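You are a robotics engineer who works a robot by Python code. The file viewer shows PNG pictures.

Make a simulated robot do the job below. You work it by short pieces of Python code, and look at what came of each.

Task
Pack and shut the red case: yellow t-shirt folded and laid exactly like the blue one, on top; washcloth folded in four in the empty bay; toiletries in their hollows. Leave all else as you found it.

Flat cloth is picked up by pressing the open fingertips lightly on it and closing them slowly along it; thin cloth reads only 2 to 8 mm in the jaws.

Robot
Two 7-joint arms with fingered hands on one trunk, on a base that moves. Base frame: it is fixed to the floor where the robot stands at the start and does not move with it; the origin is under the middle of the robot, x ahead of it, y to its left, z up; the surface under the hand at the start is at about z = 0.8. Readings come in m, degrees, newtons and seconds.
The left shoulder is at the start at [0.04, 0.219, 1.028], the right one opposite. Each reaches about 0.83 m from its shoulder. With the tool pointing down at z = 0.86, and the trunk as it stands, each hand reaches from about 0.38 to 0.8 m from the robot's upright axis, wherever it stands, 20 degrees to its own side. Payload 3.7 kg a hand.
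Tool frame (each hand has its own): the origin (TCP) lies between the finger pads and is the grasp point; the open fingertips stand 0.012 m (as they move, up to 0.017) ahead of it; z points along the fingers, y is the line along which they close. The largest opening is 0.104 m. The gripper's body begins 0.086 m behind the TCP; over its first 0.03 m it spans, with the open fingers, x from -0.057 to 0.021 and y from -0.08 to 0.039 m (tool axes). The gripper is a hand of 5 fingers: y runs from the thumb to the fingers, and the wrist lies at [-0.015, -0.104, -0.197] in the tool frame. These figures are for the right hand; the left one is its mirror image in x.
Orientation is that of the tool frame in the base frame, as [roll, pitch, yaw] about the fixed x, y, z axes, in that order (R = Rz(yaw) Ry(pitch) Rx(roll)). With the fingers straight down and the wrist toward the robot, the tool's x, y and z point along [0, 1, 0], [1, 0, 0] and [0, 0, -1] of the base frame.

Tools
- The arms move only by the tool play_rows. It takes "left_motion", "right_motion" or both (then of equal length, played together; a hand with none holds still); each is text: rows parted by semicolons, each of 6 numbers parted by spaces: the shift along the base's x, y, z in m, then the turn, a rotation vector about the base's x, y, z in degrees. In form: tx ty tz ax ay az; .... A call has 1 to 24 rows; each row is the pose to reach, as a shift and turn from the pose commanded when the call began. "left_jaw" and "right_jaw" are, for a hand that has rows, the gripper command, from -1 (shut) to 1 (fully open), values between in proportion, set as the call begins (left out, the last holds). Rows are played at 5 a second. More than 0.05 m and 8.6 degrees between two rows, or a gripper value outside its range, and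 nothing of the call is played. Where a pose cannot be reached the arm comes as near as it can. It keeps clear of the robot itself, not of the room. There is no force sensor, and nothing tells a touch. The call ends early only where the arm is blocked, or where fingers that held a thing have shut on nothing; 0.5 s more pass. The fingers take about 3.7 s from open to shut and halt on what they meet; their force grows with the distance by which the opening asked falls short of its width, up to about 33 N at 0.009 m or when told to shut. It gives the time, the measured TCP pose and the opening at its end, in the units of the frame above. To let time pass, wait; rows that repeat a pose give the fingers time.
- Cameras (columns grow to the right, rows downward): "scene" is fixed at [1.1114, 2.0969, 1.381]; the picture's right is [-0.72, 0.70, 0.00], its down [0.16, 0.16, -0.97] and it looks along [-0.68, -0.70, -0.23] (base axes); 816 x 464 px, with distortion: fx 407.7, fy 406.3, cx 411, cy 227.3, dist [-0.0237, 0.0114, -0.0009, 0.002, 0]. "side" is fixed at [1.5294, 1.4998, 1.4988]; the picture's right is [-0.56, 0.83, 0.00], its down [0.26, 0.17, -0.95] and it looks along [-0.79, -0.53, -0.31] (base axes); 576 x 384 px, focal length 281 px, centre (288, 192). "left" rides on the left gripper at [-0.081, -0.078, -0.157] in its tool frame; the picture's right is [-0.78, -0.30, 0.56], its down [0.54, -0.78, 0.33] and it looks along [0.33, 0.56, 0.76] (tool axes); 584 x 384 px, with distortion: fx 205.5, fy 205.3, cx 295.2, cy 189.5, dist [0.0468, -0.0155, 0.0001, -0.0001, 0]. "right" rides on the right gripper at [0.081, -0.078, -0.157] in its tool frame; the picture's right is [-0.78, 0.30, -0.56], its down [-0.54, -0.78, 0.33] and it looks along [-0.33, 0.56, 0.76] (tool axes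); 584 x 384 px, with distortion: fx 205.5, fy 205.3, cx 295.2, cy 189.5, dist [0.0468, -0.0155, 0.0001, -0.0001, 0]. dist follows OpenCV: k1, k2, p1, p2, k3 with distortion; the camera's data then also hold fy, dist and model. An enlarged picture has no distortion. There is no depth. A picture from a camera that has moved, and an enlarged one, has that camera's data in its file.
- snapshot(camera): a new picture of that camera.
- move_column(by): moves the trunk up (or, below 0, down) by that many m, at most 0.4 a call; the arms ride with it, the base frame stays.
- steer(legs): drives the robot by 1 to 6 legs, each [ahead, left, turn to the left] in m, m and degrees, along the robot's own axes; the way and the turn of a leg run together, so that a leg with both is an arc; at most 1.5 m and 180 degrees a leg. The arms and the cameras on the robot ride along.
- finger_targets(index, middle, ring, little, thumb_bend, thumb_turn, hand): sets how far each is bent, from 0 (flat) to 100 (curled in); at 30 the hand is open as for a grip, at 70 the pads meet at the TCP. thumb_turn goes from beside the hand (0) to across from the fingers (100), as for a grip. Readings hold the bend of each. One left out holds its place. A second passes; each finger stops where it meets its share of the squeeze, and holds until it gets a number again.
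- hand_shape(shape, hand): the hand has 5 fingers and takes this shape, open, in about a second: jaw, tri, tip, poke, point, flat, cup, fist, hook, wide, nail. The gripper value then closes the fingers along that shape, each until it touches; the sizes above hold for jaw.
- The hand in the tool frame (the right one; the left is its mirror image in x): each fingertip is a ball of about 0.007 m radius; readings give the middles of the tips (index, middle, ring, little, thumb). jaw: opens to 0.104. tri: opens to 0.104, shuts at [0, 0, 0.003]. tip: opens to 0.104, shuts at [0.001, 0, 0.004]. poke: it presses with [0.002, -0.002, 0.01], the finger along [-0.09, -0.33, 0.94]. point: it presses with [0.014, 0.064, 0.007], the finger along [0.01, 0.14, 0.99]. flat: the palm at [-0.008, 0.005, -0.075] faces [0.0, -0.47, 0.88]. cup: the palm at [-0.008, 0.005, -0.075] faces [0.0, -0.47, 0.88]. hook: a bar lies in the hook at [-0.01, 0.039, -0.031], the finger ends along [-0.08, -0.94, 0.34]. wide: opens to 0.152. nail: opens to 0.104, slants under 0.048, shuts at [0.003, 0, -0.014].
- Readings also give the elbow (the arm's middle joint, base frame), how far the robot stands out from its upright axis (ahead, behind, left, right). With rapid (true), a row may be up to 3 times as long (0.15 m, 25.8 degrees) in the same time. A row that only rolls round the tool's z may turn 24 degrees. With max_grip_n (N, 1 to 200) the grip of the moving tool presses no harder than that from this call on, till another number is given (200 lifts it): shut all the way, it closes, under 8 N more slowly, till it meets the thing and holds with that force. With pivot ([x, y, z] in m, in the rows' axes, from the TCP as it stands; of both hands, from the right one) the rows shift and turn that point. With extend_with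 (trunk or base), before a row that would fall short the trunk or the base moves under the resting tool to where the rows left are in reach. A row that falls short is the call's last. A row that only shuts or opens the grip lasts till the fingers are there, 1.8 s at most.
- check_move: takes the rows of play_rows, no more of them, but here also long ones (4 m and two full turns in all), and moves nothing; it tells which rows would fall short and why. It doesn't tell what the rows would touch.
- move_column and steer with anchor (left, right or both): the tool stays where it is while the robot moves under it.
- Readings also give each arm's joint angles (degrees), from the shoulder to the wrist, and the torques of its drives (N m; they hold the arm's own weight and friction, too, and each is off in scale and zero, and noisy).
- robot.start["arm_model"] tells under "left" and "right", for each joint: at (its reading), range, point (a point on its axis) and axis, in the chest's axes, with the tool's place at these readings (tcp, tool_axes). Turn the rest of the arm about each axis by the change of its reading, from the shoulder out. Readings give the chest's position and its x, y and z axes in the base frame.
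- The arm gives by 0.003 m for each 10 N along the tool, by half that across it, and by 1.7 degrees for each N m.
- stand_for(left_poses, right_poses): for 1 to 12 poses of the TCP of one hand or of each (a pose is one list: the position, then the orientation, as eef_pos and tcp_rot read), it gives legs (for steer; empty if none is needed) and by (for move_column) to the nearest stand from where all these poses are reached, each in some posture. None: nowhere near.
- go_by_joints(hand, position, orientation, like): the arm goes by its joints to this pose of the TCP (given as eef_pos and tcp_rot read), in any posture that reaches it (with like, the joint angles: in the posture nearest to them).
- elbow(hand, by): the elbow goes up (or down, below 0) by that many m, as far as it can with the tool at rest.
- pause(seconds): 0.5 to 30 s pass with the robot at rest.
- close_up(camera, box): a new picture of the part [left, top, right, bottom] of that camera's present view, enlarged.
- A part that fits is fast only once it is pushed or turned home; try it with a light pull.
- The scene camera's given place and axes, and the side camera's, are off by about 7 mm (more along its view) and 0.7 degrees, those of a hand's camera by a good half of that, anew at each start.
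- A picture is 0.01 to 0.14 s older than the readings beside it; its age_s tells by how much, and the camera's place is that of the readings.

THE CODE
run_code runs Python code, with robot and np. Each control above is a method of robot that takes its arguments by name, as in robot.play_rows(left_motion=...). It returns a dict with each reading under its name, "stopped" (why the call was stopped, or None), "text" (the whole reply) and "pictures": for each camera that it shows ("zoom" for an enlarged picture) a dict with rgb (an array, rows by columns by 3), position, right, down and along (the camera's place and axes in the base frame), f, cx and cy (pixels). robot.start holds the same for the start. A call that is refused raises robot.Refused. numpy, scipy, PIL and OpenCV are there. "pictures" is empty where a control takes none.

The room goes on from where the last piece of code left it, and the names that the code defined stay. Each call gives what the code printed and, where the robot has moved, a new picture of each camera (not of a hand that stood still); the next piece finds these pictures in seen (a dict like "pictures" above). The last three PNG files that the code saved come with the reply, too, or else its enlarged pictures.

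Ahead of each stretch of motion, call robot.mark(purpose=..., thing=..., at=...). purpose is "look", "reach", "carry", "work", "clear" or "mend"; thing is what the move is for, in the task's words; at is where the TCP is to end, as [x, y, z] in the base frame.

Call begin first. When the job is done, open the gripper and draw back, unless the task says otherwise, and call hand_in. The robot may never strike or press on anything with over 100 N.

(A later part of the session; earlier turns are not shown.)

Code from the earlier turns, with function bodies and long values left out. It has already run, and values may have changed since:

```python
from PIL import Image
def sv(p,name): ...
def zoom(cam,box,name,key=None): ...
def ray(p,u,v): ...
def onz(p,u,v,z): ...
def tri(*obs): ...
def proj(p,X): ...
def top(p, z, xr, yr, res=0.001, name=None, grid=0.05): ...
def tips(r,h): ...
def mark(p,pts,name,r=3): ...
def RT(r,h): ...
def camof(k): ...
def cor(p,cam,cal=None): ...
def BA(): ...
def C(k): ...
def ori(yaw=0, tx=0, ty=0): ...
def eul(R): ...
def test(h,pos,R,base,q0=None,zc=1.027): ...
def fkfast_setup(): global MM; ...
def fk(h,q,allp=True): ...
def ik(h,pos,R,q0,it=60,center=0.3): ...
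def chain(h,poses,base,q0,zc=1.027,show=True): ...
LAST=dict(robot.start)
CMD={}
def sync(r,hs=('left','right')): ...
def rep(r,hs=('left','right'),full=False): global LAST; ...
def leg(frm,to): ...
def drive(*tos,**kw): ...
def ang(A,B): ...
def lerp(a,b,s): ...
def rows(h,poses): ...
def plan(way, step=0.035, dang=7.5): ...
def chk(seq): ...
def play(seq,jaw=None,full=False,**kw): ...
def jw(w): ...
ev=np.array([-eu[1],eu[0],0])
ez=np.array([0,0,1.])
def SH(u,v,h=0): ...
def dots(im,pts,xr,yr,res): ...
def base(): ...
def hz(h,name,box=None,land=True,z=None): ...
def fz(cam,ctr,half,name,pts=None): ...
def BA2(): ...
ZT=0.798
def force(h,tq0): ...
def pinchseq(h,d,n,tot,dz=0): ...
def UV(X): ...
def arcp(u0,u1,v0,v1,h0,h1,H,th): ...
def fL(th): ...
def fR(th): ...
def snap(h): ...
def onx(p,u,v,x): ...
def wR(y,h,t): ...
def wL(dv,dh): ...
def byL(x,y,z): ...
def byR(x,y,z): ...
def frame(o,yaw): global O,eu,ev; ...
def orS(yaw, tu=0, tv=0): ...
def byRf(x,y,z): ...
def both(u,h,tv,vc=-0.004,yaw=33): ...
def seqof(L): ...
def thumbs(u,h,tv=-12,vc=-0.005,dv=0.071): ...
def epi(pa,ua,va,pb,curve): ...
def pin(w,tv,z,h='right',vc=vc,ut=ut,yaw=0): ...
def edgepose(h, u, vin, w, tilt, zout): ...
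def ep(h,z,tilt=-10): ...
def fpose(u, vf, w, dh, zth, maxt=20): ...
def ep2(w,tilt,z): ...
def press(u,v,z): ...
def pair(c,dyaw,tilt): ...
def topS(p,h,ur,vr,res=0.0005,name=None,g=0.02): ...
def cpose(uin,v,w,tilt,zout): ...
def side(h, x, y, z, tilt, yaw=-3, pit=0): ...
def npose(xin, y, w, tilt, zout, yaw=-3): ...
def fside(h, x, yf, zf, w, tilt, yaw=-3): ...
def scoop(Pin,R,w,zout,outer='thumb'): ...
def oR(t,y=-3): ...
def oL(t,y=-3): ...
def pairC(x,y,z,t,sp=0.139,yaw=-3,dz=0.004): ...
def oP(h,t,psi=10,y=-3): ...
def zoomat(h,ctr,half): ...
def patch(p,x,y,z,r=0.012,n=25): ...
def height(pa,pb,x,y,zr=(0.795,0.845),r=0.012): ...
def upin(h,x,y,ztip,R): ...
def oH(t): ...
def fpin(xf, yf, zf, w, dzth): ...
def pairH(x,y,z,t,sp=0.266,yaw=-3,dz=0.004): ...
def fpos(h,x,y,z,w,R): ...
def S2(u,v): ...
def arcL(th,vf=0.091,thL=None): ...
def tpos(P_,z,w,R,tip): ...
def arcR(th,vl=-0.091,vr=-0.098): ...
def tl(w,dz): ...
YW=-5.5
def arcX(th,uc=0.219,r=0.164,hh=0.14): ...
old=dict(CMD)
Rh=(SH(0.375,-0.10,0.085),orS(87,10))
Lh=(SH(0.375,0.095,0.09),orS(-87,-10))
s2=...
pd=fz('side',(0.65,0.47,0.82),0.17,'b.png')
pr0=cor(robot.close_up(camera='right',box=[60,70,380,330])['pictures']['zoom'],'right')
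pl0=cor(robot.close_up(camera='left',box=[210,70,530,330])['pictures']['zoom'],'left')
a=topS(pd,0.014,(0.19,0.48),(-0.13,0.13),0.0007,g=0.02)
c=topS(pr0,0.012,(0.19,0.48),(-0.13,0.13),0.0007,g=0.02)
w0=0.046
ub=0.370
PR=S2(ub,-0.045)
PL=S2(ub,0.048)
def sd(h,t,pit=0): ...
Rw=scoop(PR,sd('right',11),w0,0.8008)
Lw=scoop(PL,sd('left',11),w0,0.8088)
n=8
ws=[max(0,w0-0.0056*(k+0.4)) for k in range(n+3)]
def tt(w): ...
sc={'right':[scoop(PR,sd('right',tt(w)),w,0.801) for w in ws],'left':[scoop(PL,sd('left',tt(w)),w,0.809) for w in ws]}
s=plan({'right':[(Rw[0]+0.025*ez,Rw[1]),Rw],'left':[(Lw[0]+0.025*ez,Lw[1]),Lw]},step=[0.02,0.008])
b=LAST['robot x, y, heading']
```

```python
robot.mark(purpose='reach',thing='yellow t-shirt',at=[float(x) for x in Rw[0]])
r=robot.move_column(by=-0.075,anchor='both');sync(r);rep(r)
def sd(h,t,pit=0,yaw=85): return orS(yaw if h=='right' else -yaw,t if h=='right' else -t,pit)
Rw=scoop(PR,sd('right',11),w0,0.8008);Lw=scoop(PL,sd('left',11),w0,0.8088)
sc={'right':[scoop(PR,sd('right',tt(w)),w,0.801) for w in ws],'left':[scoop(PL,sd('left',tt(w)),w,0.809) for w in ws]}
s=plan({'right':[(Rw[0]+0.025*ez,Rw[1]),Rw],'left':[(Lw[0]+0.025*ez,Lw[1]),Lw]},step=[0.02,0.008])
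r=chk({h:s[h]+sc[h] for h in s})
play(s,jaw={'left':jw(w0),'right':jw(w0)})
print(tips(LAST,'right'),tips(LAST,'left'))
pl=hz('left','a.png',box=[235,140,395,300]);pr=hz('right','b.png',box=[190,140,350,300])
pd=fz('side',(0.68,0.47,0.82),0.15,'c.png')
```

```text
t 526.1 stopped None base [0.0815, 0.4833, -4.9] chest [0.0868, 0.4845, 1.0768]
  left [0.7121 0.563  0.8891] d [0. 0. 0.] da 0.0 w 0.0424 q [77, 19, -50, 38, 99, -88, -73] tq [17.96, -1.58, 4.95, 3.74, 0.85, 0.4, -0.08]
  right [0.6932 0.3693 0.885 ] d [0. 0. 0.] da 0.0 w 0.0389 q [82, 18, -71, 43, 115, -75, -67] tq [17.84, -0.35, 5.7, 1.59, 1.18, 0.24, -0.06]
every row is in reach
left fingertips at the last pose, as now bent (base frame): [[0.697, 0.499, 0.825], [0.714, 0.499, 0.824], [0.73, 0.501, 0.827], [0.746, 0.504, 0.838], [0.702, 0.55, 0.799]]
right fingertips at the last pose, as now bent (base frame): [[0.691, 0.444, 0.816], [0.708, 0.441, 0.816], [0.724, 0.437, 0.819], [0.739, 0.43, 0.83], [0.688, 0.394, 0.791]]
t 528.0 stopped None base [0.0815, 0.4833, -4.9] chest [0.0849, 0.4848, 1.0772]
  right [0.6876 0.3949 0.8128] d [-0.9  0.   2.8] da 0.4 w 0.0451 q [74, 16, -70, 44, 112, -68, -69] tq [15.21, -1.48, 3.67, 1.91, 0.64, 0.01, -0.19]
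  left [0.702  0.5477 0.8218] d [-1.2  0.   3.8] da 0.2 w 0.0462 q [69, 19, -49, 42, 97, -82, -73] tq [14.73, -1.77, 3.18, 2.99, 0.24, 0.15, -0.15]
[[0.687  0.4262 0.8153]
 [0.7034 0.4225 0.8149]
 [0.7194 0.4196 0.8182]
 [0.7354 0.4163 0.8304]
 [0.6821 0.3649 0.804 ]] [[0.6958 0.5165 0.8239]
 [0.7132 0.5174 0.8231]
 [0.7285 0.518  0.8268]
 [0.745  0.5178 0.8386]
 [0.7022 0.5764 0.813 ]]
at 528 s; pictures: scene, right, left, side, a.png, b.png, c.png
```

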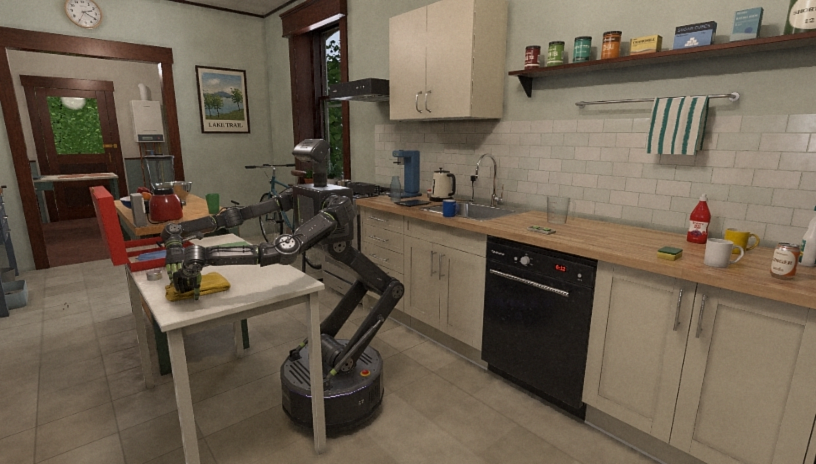

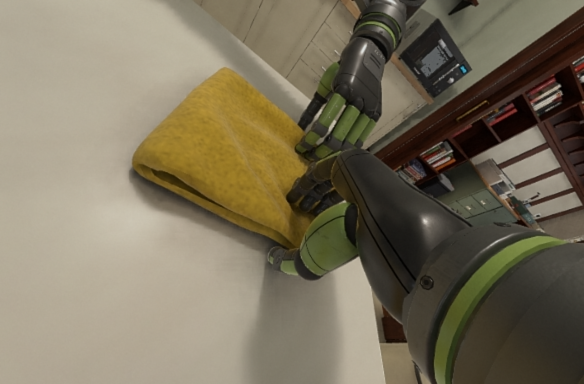

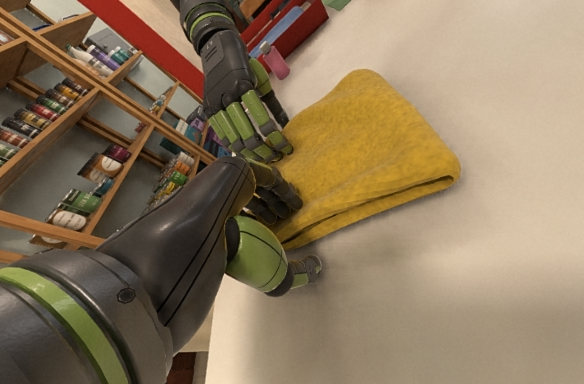

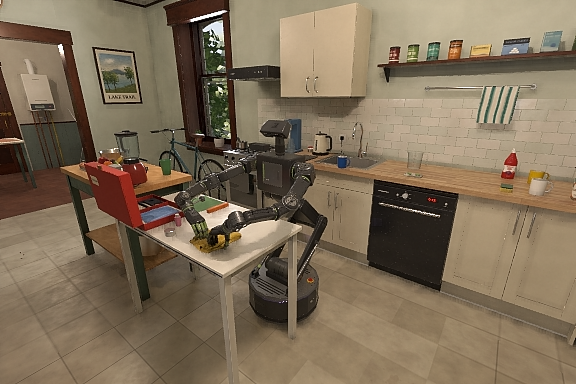

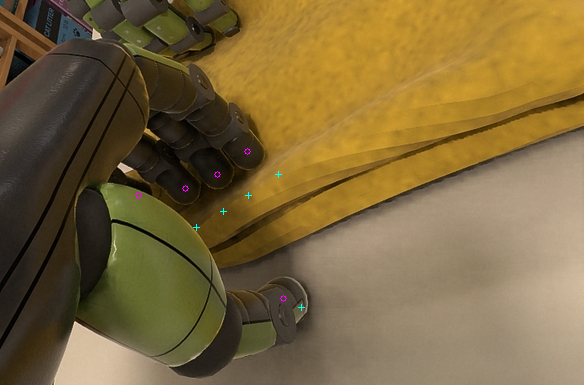

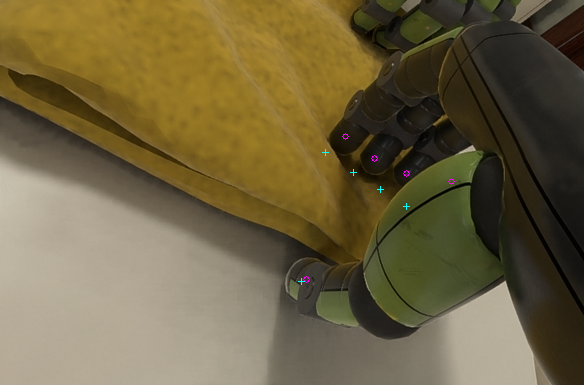

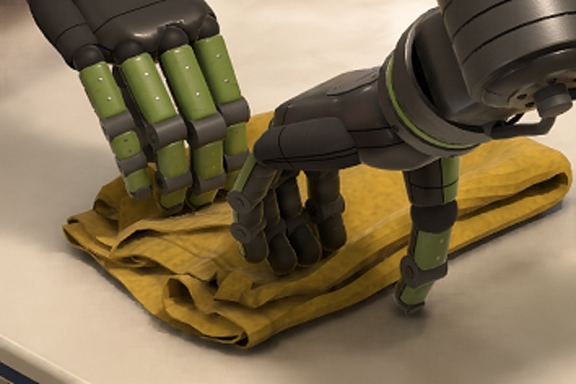

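```python
sc={'right':[scoop(PR,sd('right',tt(w)),w,0.8015) for w in ws],'left':[scoop(PL,sd('left',tt(w)),w,0.81) for w in ws]}
play(sc,jaw={'right':-1,'left':-1})
print(UV(CMD['right'][0]),UV(CMD['left'][0]))
def pairB(u,h,pit,vc=0.0015,sp=0.112,t=28):
    return {'right':(SH(u,vc-sp/2,h),sd('right',t,pit)),'left':(SH(u,vc+sp/2,h+0.007),sd('left',t,pit))}
robot.mark(purpose='carry',thing='yellow t-shirt',at=[0.69,-0.11,0.85])
s=plan(seqof([pairB(0.36,0.05,-10),pairB(0.335,0.10,-22)]),step=0.012);chk(s);play(s,full=True)
pd=fz('side',(0.64,0.47,0.86),0.17,'b.png');ps=fz('scene',(0.64,0.47,0.86),0.18,'c.png')
```

```text
t 530.7 stopped None base [0.0815, 0.4833, -4.9] chest [0.0848, 0.4849, 1.077]
  right [0.6925 0.4171 0.8106] d [-0.1  0.3  2.6] da 0.3 w 0.0 q [67, 13, -59, 36, 122, -69, -82] tq [14.26, 0.08, 3.43, 1.87, 0.41, -0.01, -0.17]
  left [0.703  0.5257 0.8221] d [-0.   0.3  5.6] da 0.5 w 0.0 q [65, 16, -39, 33, 107, -82, -84] tq [11.82, -1.25, 1.51, 3.39, -0.34, -0.11, -0.08]
[ 0.3694 -0.053   0.01  ] [0.3694 0.056  0.0185]
every row is in reach
left fingertips at the last pose, as now bent (base frame): [[0.662, 0.523, 0.901], [0.675, 0.524, 0.906], [0.695, 0.529, 0.914], [0.705, 0.534, 0.93], [0.671, 0.539, 0.897]]
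right fingertips at the last pose, as now bent (base frame): [[0.653, 0.427, 0.893], [0.671, 0.423, 0.899], [0.683, 0.415, 0.907], [0.693, 0.408, 0.922], [0.659, 0.41, 0.89]]
t 534.1 stopped None base [0.0815, 0.4833, -4.9] chest [0.086, 0.4844, 1.0757]
  left [0.6689 0.5309 0.9044] d [-0.1  0.8 -0.6] da 0.4 w 0.0 q [55, 32, -36, 76, 106, -68, -76] tq [15.97, 0.35, 6.79, 4.11, 0.98, 0.62, -0.04]
    bend [67.0, 70.0, 71.0, 72.0, 68.0, 100.0] tips [[-0.0069, 0.0064, 0.0046], [0.0063, 0.0043, 0.0044], [0.0281, 0.0012, -0.0005], [0.043, 0.0016, -0.0119], [-0.0009, -0.0098, 0.0029]] elbow [0.3891, 0.8361, 0.9308]
  right [0.6574 0.4187 0.8972] d [-0.8  0.1 -0.8] da 0.4 w 0.0 q [66, 32, -62, 79, 116, -48, -74] tq [15.43, 0.21, 8.29, 2.12, 1.05, 0.52, -0.04]
    bend [66.0, 70.0, 71.0, 72.0, 68.0, 100.0] tips [[0.007, 0.0059, 0.0048], [-0.0126, 0.0033, 0.005], [-0.0267, 0.0001, 0.0011], [-0.0425, 0.0022, -0.0126], [-0.0005, -0.0113, 0.0028]] elbow [0.3478, 0.087, 0.9739]
at 535 s; pictures: scene, right, left, side, b.png, c.png
```

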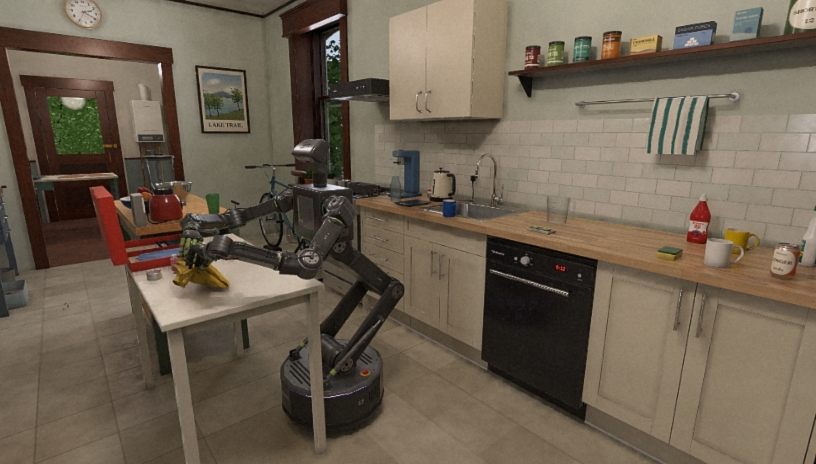

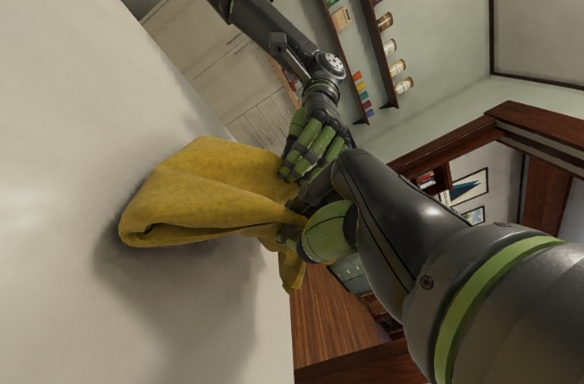

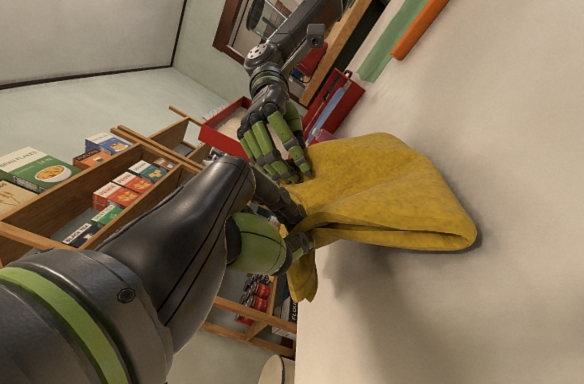

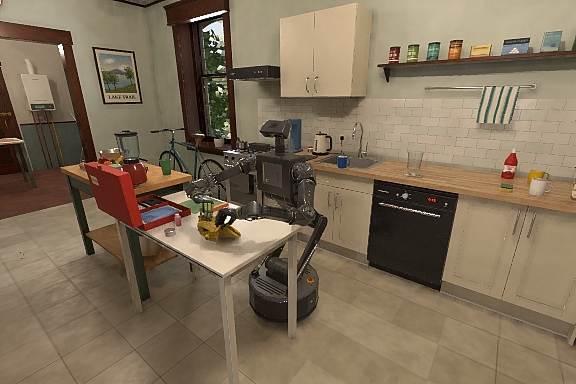

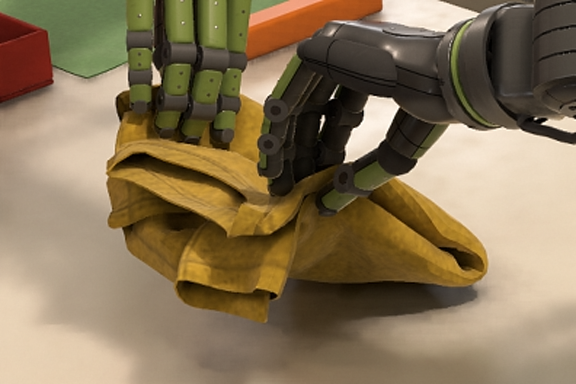

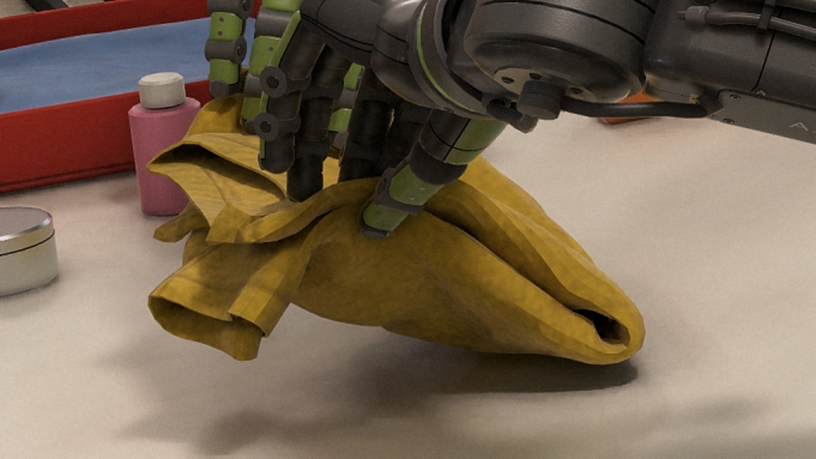

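```python
s=plan(seqof([pairB(0.295,0.165,-36,sp=0.121,t=26)]),step=0.014);chk(s);play(s)
r=robot.move_column(by=0.08);sync(r);rep(r)
pd=fz('side',(0.62,0.47,0.97),0.2,'b.png');ps=fz('scene',(0.62,0.47,0.97),0.22,'c.png')
pc=fz('side',(0.62,-0.2,0.9),0.42,'a.png')
```

```text
every row is in reach
left fingertips at the last pose, as now bent (base frame): [[0.624, 0.531, 0.965], [0.635, 0.532, 0.971], [0.652, 0.538, 0.986], [0.659, 0.543, 1.003], [0.633, 0.546, 0.963]]
right fingertips at the last pose, as now bent (base frame): [[0.614, 0.426, 0.957], [0.631, 0.421, 0.967], [0.64, 0.414, 0.976], [0.646, 0.408, 0.996], [0.62, 0.409, 0.956]]
t 536.2 stopped None base [0.0815, 0.4833, -4.9] chest [0.0851, 0.4847, 1.0766]
  left [0.6295 0.539  0.9705] d [-0.1  0.6  0.5] da 0.0 w 0.0 q [53, 40, -33, 98, 102, -61, -72] tq [14.16, 1.28, 6.93, 2.92, 0.68, 0.9, -0.06]
  right [0.6169 0.418  0.9626] d [-1.1  0.  -0.4] da 0.3 w 0.0 q [70, 42, -63, 100, 103, -39, -63] tq [13.96, 0.99, 8.03, 1.34, 0.6, 0.74, 0.03]
t 537.9 stopped None base [0.0815, 0.4833, -4.9] chest [0.0864, 0.4844, 1.1569]
  left [0.6299 0.539  1.0485] d [0. 0. 0.] da 0.0 w 0.0 q [52, 40, -33, 98, 102, -61, -72] tq [14.08, 1.39, 7.29, 3.42, 0.63, 0.88, 0.04]
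  right [0.6175 0.4183 1.0418] d [0. 0. 0.] da 0.0 w 0.0 q [70, 42, -64, 100, 104, -38, -63] tq [14.04, 1.09, 8.8, 1.33, 0.64, 0.79, -0.02]
at 539 s; pictures: scene, right, left, side, b.png, c.png, a.png
```

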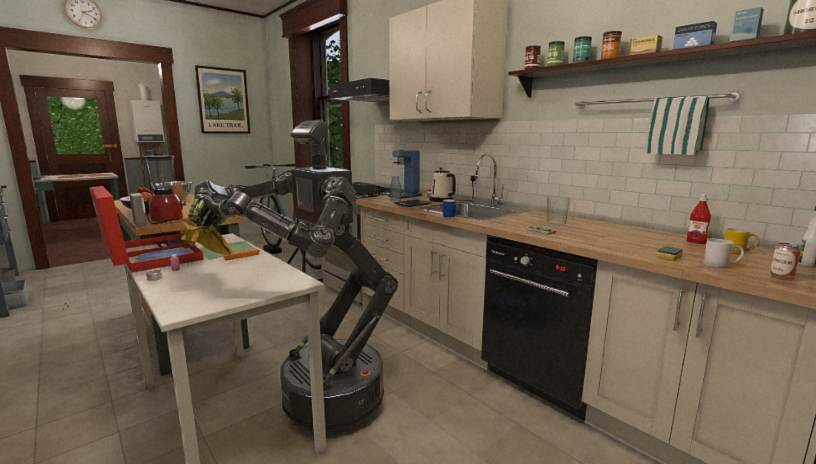

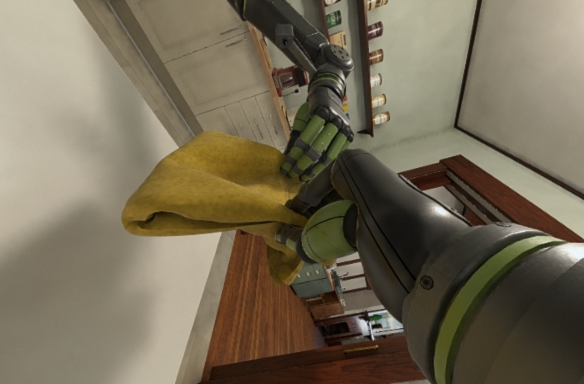

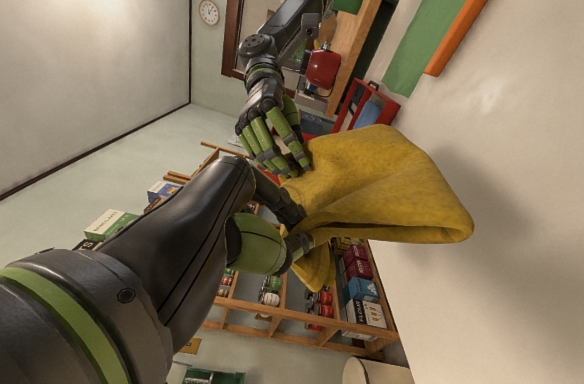

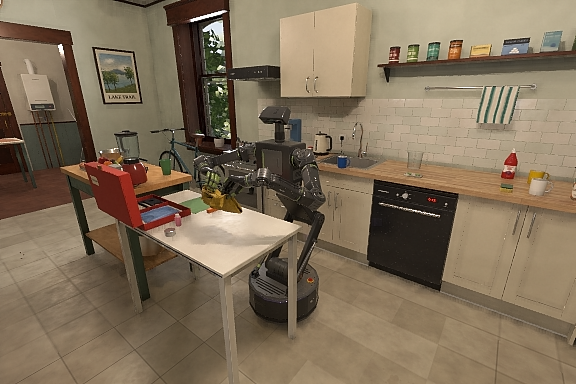

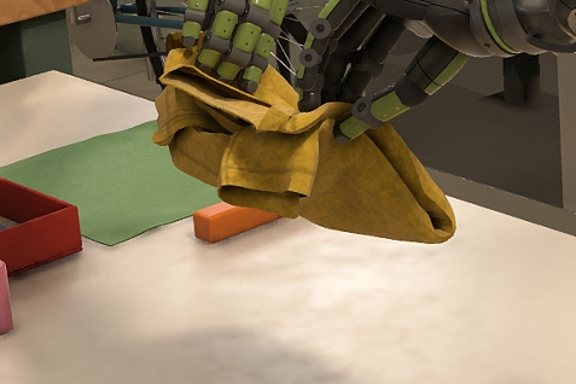

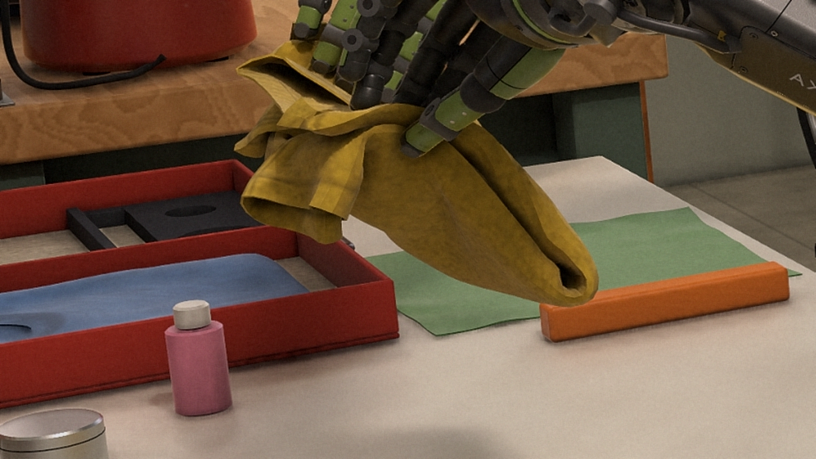

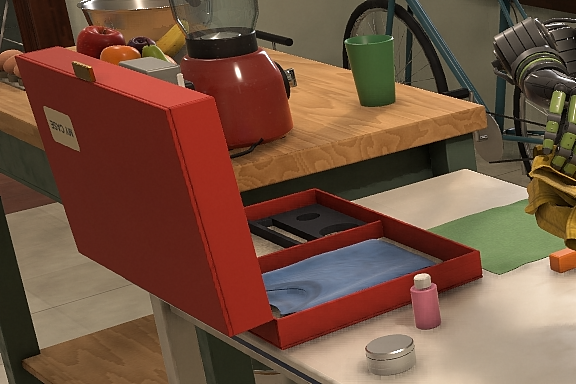

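```python
p=robot.snapshot(camera='side')['pictures']['side']; Image.fromarray(p['rgb']).resize((1152,768),Image.LANCZOS).save('a.png')
fz('side',(0.6,0.2,0.9),0.5,'b.png')
fz('scene',(0.6,0.2,0.9),0.5,'c.png')
print({k:LAST[k] for k in LAST if k not in('pictures','text')})
```

```text
{'stopped': None, 'clock': 537.9, 'left_eef_pos': [0.6299, 0.539, 1.0485], 'left_tcp_rot': [150.8, -33.5, -0.1], 'left_width': 0.0, 'left_shape': 'jaw', 'left_bend': [67.0, 70.0, 71.0, 72.0, 68.0, 100.0], 'left_fingertips': [[-0.0069, 0.0064, 0.0046], [0.0063, 0.0043, 0.0044], [0.0281, 0.0012, -0.0005], [0.043, 0.0016, -0.0119], [-0.0021, -0.0098, 0.0029]], 'left_joint angles': [52.3, 40.3, -32.7, 97.7, 101.8, -61.3, -71.7], 'left_joint torques': [14.08, 1.39, 7.29, 3.42, 0.63, 0.88, 0.04], 'left_elbow': [0.3649, 0.878, 1.0188], 'right_eef_pos': [0.6175, 0.4183, 1.0418], 'right_tcp_rot': [151.2, 33.7, 169.4], 'right_width': 0.0, 'right_shape': 'jaw', 'right_bend': [66.0, 70.0, 71.0, 72.0, 68.0, 100.0], 'right_fingertips': [[0.007, 0.0059, 0.0048], [-0.0126, 0.0033, 0.005], [-0.0267, 0.0001, 0.0011], [-0.0425, 0.0022, -0.0126], [0.0004, -0.0113, 0.0032]], 'right_joint angles': [70.4, 41.9, -63.8, 100.3, 103.6, -38.5, -63.1], 'right_joint torques': [14.04, 1.09, 8.8, 1.33, 0.64, 0.79, -0.02], 'right_elbow': [0.3232, 0.045, 1.083], 'trunk travel left (down, up)': [-0.394, 0.077], 'robot x, y, heading': [0.0815, 0.4833, -4.9], 'stands out': [0.58, 0.35, 0.49, 0.49], 'chest position': [0.0864, 0.4844, 1.1569], 'chest axes': [[0.9963, -0.0855, -0.0027], [0.0855, 0.9963, -0.0002], [0.0028, -0.0001, 1.0]], 'arm_model': {'left': {'at': [95.83, 65.1, -56.79, 108.6, 79.58, -98.48, 38.84], 'range': [[-66.0, 170.0], [-23.0, 147.0], [-147.0, 147.0], [2.0, 144.0], [-164.0, 164.0], [-115.0, 115.0], [-172.0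, 172.0]], 'point': [[0.0383, 0.1495, 0.0008], [0.0383, 0.218, 0.0009], [0.0781, 0.3043, 0.0051], [0.185, 0.4986, 0.0275], [0.2469, 0.4551, 0.0863], [0.3521, 0.3309, 0.201], [0.385, 0.331, 0.1569]], 'axis': [[0.0, -1.0, -0.0011], [-0.1033, -0.0011, 0.9947], [-0.4187, -0.907, -0.0445], [0.5806, -0.2297, -0.7811], [-0.5283, 0.6238, -0.576], [-0.5044, -0.7763, -0.3781], [-0.5977, -0.0021, 0.8017]], 'slides': [False, False, False, False, False, False, False], 'tcp': [0.4555, 0.3165, 0.0031], 'tool_axes': [[0.0021, 1.0, 0.0042], [1.0, -0.0021, -0.0052], [-0.0052, 0.0042, -1.0]]}, 'right': {'at': [102.42, 24.59, -67.2, 86.73, -113.38, 99.98, -123.84], 'range': [[-66.0, 170.0], [-23.0, 147.0], [-147.0, 147.0], [2.0, 144.0], [-164.0, 164.0], [-115.0, 115.0], [-172.0, 172.0]], 'point': [[0.0383, -0.1518, 0.0005], [0.0383, -0.2203, 0.0004], [0.1227, -0.2599, 0.0191], [0.3257, -0.3356, 0.072], [0.375, -0.2688, 0.1197], [0.4428, -0.107, 0.2139], [0.476, -0.1071, 0.17]], 'axis': [[0.0, -1.0, -0.0011], [0.2167, 0.0011, -0.9762], [0.8877, -0.4164, 0.1965], [-0.3572, -0.3534, 0.8646], [0.3407, 0.8126, 0.4729], [-0.6565, 0.5657, -0.499], [0.6037, -0.0026, -0.7972]], 'slides': [False, False, False, False, False, False, False], 'tcp': [0.5479, -0.0922, 0.0169], 'tool_axes': [[0.01, 0.9999, 0.0044], [0.9999, -0.01, 0.0024], [0.0024, 0.0043, -1.0]]}}, "left joints allow a turn about the tool's z of": [140.0, -150.0], "right joints allow a turn about the tool's z of": [20.0, -160.0], 'stopped in row 5 (left hand)': 'the held thing left the tool; the commanded pose is now the measured one', 'stopped in row 1 (right hand)': 'the held thing left the tool; the commanded pose is now the measured one'}
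at 539 s; pictures: a.png, b.png, c.png
```

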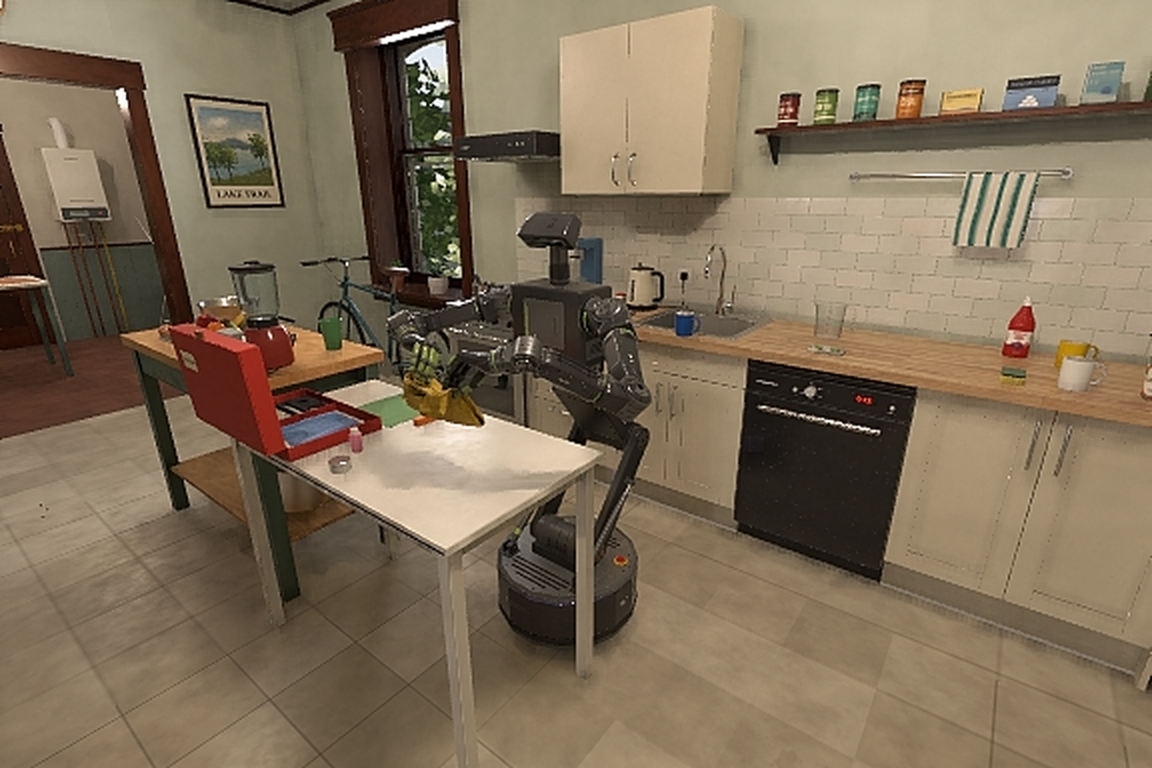

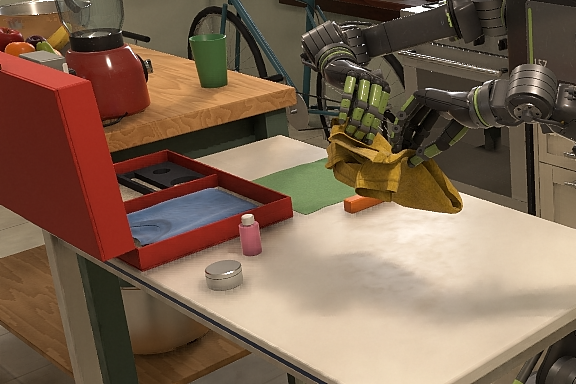

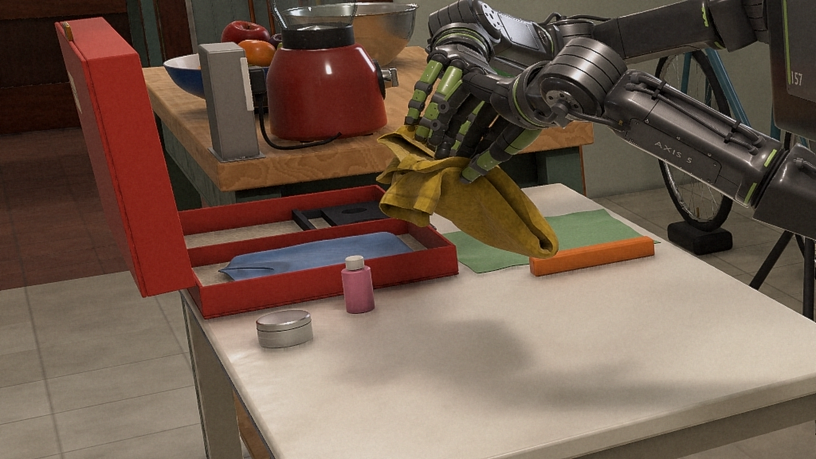

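```python
frame((0.543,-0.0452),-3)   # origin: middle of the blue shirt's crease
print(SH(0.11,0))
def pairP(u,h,pit,sp=0.121,t=26,vc=0):
    return {'right':(SH(u,vc-sp/2,h),sd('right',t,pit)),'left':(SH(u,vc+sp/2,h+0.007),sd('left',t,pit))}
L=[pairP(0.10,0.24,-36),pairP(0.10,0.13,-36),pairP(0.135,0.075,-36),pairP(0.14,0.04,-30),pairP(0.14,0.04,-10),pairP(0.14,0.04,-10,sp=0.16,t=5)]
for zc in (1.157,1.08):
  for base in [(0.10,0.02,-3),(0.11,0.03,-8)]:
    print(zc,base)
    for h in ('left','right'):
        chain(h,[x[h] for x in L],base,np.array(LAST[h+'_joint angles']),zc)
```

```text
[ 0.6528 -0.051   0.798 ]
1.157 (0.1, 0.02, -3)
  left [0.65 0.01 1.04] err 0.000 0.0 marg 46 [ 58.  33. -44.  98.  92. -53. -63.] elb [0.4  0.38 1.03]
  left [0.65 0.01 0.94] err 0.000 0.0 marg 50 [ 46.  33. -47.  94.  94. -45. -77.] elb [0.37 0.39 0.98]
  left [0.68 0.01 0.88] err 0.000 0.0 marg 50 [ 45.  27. -47.  79. 101. -45. -93.] elb [0.38 0.36 0.97]
  left [0.69 0.01 0.85] err 0.000 0.0 marg 47 [ 46.  24. -48.  70. 105. -48. -96.] elb [0.38 0.34 0.96]
  left [0.69 0.01 0.85] err 0.000 0.0 marg 42 [ 55.  20. -52.  56. 110. -60. -83.] elb [0.41 0.31 0.99]
  left [0.69 0.03 0.85] err 0.000 0.0 marg 45 [ 65.  23. -68.  65.  94. -57. -60.] elb [0.43 0.33 1.04]
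  right [ 0.64 -0.11  1.04] err 0.000 0.0 marg 47 [ 63.  49. -53.  97. 115. -48. -78.] elb [ 0.32 -0.44  1.07]
  right [ 0.64 -0.11  0.93] err 0.000 0.0 marg 50 [ 47.  45. -49.  92. 113. -45. -92.] elb [ 0.3  -0.43  1.01]
  right [ 0.67 -0.11  0.87] err 0.000 0.0 marg 51 [  44.   36.  -45.   77.  113.  -50. -104.] elb [ 0.32 -0.39  0.98]
  right [ 0.68 -0.11  0.84] err 0.000 0.0 marg 52 [  44.   31.  -43.   68.  112.  -55. -104.] elb [ 0.33 -0.37  0.97]
  right [ 0.68 -0.11  0.84] err 0.000 0.0 marg 47 [ 53.  26. -48.  53. 113. -67. -90.] elb [ 0.36 -0.34  0.99]
  right [ 0.68 -0.13  0.84] err 0.000 0.0 marg 53 [ 61.  31. -62.  66.  98. -62. -69.] elb [ 0.37 -0.36  1.03]
1.157 (0.11, 0.03, -8)
  left [0.65 0.01 1.04] err 0.000 0.0 marg 39 [ 54.  39. -41. 105.  89. -51. -57.] elb [0.42 0.4  1.02]
  left [0.65 0.01 0.94] err 0.000 0.0 marg 42 [ 42.  39. -44. 101.  91. -42. -71.] elb [0.39 0.4  0.98]
  left [0.68 0.01 0.88] err 0.000 0.0 marg 56 [ 41.  34. -45.  87.  98. -42. -88.] elb [0.39 0.38 0.96]
  left [0.69 0.01 0.85] err 0.000 0.0 marg 53 [ 41.  31. -45.  79. 101. -45. -90.] elb [0.4  0.36 0.96]
  left [0.69 0.01 0.85] err 0.000 0.0 marg 50 [ 49.  27. -48.  67. 107. -57. -77.] elb [0.43 0.34 0.98]
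  left [0.69 0.03 0.85] err 0.000 0.0 marg 53 [ 61.  30. -64.  75.  89. -56. -53.] elb [0.45 0.35 1.03]
  right [ 0.64 -0.11  1.04] err 0.000 0.0 marg 49 [ 64.  43. -54.  94. 115. -51. -80.] elb [ 0.31 -0.43  1.06]
  right [ 0.64 -0.11  0.93] err 0.000 0.0 marg 51 [ 49.  40. -51.  89. 113. -48. -93.] elb [ 0.29 -0.41  1.  ]
  right [ 0.67 -0.11  0.87] err 0.000 0.0 marg 51 [  47.   31.  -47.   74.  113.  -53. -105.] elb [ 0.31 -0.37  0.98]
  right [ 0.68 -0.11  0.84] err 0.000 0.0 marg 49 [  47.   27.  -46.   64.  112.  -58. -106.] elb [ 0.32 -0.35  0.97]
  right [ 0.68 -0.11  0.84] err 0.000 0.0 marg 43 [ 56.  21. -51.  48. 114. -69. -93.] elb [ 0.36 -0.33  1.  ]
  right [ 0.68 -0.13  0.84] err 0.000 0.0 marg 48 [ 64.  26. -66.  62. 100. -62. -72.] elb [ 0.37 -0.35  1.04]
1.08 (0.1, 0.02, -3)
  left [0.65 0.01 1.04] err 0.000 0.0 marg 47 [ 68.  32. -44.  96.  95. -58. -56.] elb [0.42 0.38 0.99]
  left [0.65 0.01 0.94] err 0.000 0.0 marg 46 [ 56.  35. -47.  97.  94. -48. -66.] elb [0.39 0.39 0.94]
  left [0.68 0.01 0.88] err 0.000 0.0 marg 53 [ 53.  30. -49.  86.  99. -47. -80.] elb [0.39 0.37 0.92]
  left [0.69 0.01 0.85] err 0.000 0.0 marg 51 [ 53.  28. -50.  79. 103. -49. -83.] elb [0.4  0.36 0.92]
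  left [0.69 0.01 0.85] err 0.000 0.0 marg 46 [ 61.  23. -53.  65. 109. -61. -72.] elb [0.42 0.33 0.95]
  left [0.69 0.03 0.85] err 0.000 0.0 marg 48 [ 73.  25. -68.  70.  97. -62. -53.] elb [0.44 0.34 1.  ]
  right [ 0.64 -0.11  1.04] err 0.000 0.0 marg 48 [ 73.  48. -52.  95. 115. -53. -70.] elb [ 0.34 -0.44  1.03]
  right [ 0.64 -0.11  0.93] err 0.000 0.0 marg 47 [ 57.  48. -50.  96. 113. -48. -81.] elb [ 0.31 -0.44  0.97]
  right [ 0.67 -0.11  0.87] err 0.000 0.0 marg 51 [ 52.  40. -47.  84. 112. -51. -92.] elb [ 0.33 -0.41  0.94]
  right [ 0.68 -0.11  0.84] err 0.000 0.0 marg 52 [ 51.  36. -46.  77. 112. -55. -92.] elb [ 0.33 -0.39  0.92]
  right [ 0.68 -0.11  0.84] err 0.000 0.0 marg 47 [ 59.  31. -50.  63. 114. -68. -79.] elb [ 0.37 -0.36  0.95]
  right [ 0.68 -0.13  0.84] err 0.000 0.0 marg 49 [ 70.  34. -64.  71. 101. -66. -62.] elb [ 0.38 -0.38  0.99]
1.08 (0.11, 0.03, -8)
  left [0.65 0.01 1.04] err 0.000 0.0 marg 40 [ 65.  39. -41. 103.  92. -57. -50.] elb [0.44 0.39 0.99]
  left [0.65 0.01 0.94] err 0.000 0.0 marg 39 [ 52.  41. -44. 105.  90. -46. -60.] elb [0.41 0.41 0.94]
  left [0.68 0.01 0.88] err 0.000 0.0 marg 50 [ 49.  37. -46.  93.  95. -44. -74.] elb [0.41 0.39 0.92]
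  left [0.69 0.01 0.85] err 0.000 0.0 marg 57 [ 48.  35. -47.  87.  99. -46. -77.] elb [0.41 0.38 0.91]
  left [0.69 0.01 0.85] err 0.000 0.0 marg 53 [ 56.  31. -50.  75. 106. -58. -66.] elb [0.44 0.36 0.93]
  left [0.69 0.03 0.85] err 0.000 0.0 marg 53 [ 69.  33. -65.  79.  92. -61. -46.] elb [0.46 0.36 0.99]
  right [ 0.64 -0.11  1.04] err 0.000 0.0 marg 48 [ 74.  42. -53.  92. 116. -55. -72.] elb [ 0.33 -0.43  1.02]
  right [ 0.64 -0.11  0.93] err 0.000 0.0 marg 50 [ 58.  42. -51.  93. 113. -50. -83.] elb [ 0.31 -0.42  0.96]
  right [ 0.67 -0.11  0.87] err 0.000 0.0 marg 51 [ 54.  35. -49.  81. 112. -53. -94.] elb [ 0.32 -0.39  0.93]
  right [ 0.68 -0.11  0.84] err 0.000 0.0 marg 51 [ 53.  31. -48.  73. 112. -57. -94.] elb [ 0.33 -0.37  0.92]
  right [ 0.68 -0.11  0.84] err 0.000 0.0 marg 45 [ 62.  25. -53.  58. 115. -69. -82.] elb [ 0.37 -0.35  0.95]
  right [ 0.68 -0.13  0.84] err 0.000 0.0 marg 48 [ 72.  28. -67.  67. 102. -66. -65.] elb [ 0.38 -0.37  1.  ]
at 539 s; pictures: none, as the robot has not moved
```

```python
robot.mark(purpose='carry',thing='yellow t-shirt',at=[0.683,-0.052,0.84])
r=drive((0.10,0.04,-3))
print(r['right_elbow'],r['left_elbow'])
fz('side',(0.62,-0.03,0.92),0.3,'b.png')
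fz('scene',(0.62,-0.03,0.92),0.3,'c.png')
```

```text
legs [[0.049, -0.441, 1.9]]
t 541.6 stopped None base [0.1016, 0.0381, -3.1] chest [0.1048, 0.039, 1.1569]
  left [0.646  0.1131 1.0497] d [0. 0. 0.] da 0.0 w 0.0 q [52, 40, -33, 98, 102, -61, -72] tq [14.21, 1.1, 6.77, 2.93, 0.56, 1.02, -0.01]
  right [ 0.6379 -0.0082  1.0428] d [0. 0. 0.] da 0.0 w 0.0 q [70, 42, -64, 100, 104, -38, -63] tq [13.51, 1.58, 8.29, 0.99, 0.78, 0.77, -0.12]
[0.3581, -0.3931, 1.083] [0.3699, 0.4409, 1.019]
at 542 s; pictures: scene, right, left, side, b.png, c.png
```

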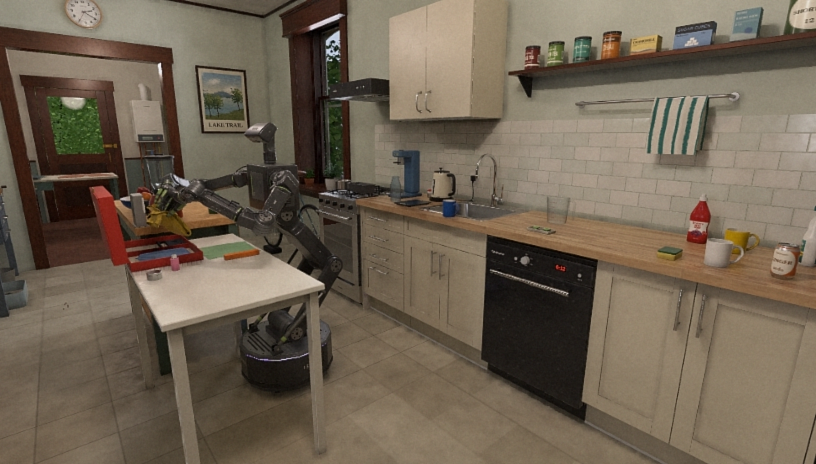

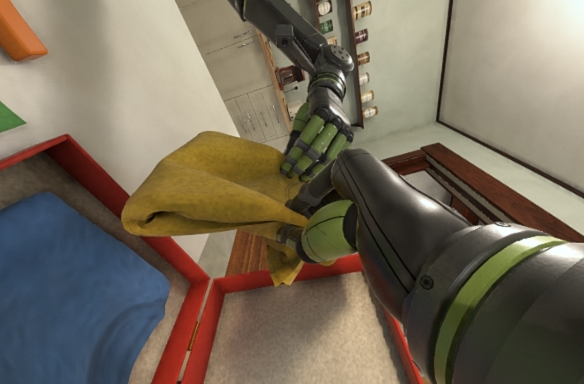

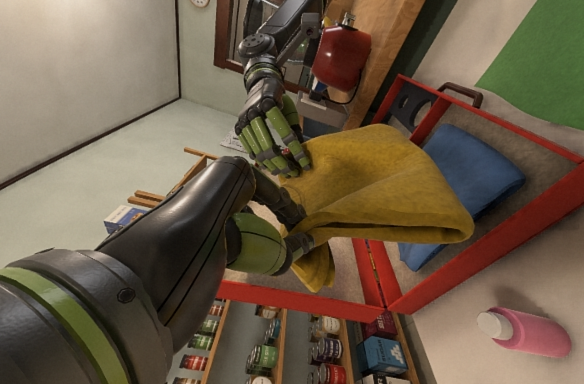

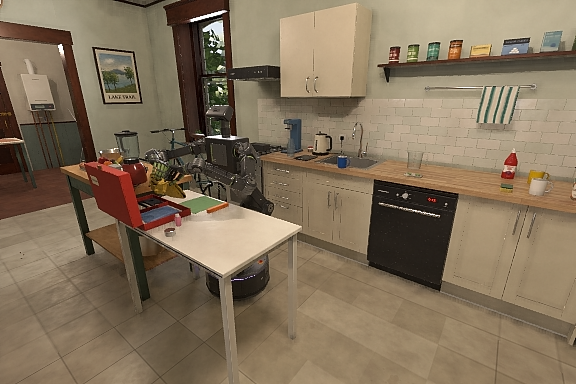

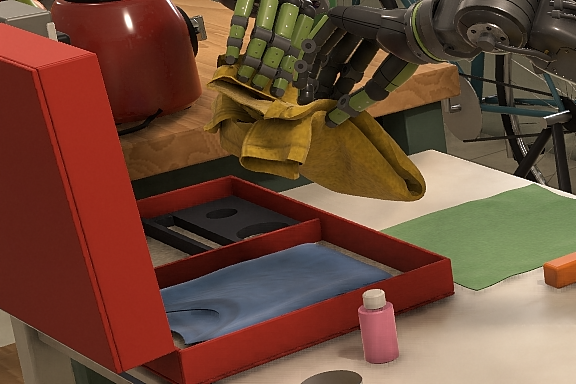

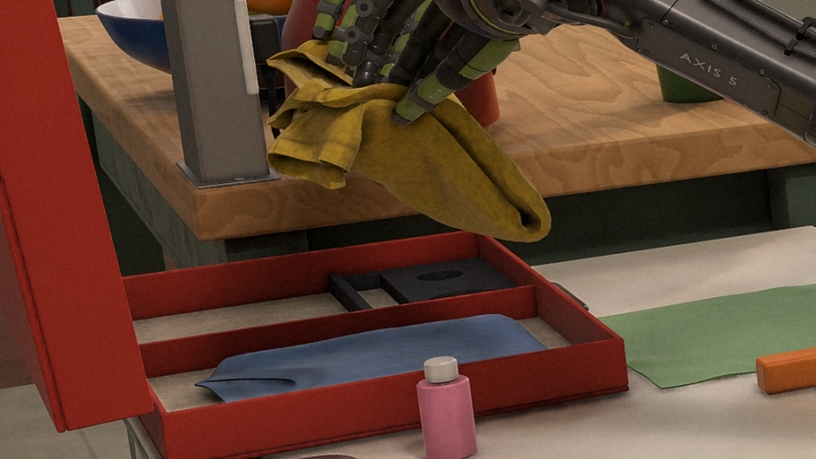

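```python
pl=cor(seen['left'],'left');pr=cor(seen['right'],'right')
print(tri((pl,472,232),(pr,205,133)));print(tri((pl,392,126),(pr,123,222)))
L=[pairP(0.098,0.20,-36),pairP(0.10,0.155,-36)]
seq=plan(seqof(L),step=[0.025,0.02])
for h in seq: print(h,len(seq[h]))
chk(seq)
r=play(seq);print(r['right_elbow'])
ps=fz('side',(0.62,-0.05,0.87),0.22,'b.png')
pc=fz('scene',(0.62,-0.05,0.87),0.22,'c.png')
```

```text
(array([0.5786, 0.1406, 0.9411]), [0.0013, 0.0013])
(array([ 0.5583, -0.0407,  0.9473]), [0.0033, 0.0033])
left 8
right 8
every row is in reach
left fingertips at the last pose, as now bent (base frame): [[0.641, 0.001, 0.955], [0.652, 0.002, 0.962], [0.669, 0.008, 0.976], [0.675, 0.014, 0.994], [0.648, 0.016, 0.953]]
right fingertips at the last pose, as now bent (base frame): [[0.636, -0.104, 0.948], [0.653, -0.108, 0.958], [0.663, -0.115, 0.967], [0.668, -0.121, 0.986], [0.642, -0.121, 0.946]]
t 544.4 stopped None base [0.1016, 0.0379, -3.1] chest [0.1045, 0.0364, 1.1568]
  left [0.6463 0.0085 0.9601] d [ 0.3 -1.5  0.1] da 0.2 w 0.0 q [47, 28, -42, 95, 88, -50, -71] tq [13.65, -0.08, 7.08, 4.28, 0.61, 0.94, -0.04]
  right [ 0.6402 -0.1115  0.9529] d [ 0.5 -0.6 -0.1] da 0.1 w 0.0 q [53, 50, -54, 94, 120, -44, -93] tq [12.39, 3.23, 8.47, 2.18, 1.01, 0.43, -0.08]
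[0.2979, -0.426, 1.0371]
at 545 s; pictures: scene, right, left, side, b.png, c.png
```

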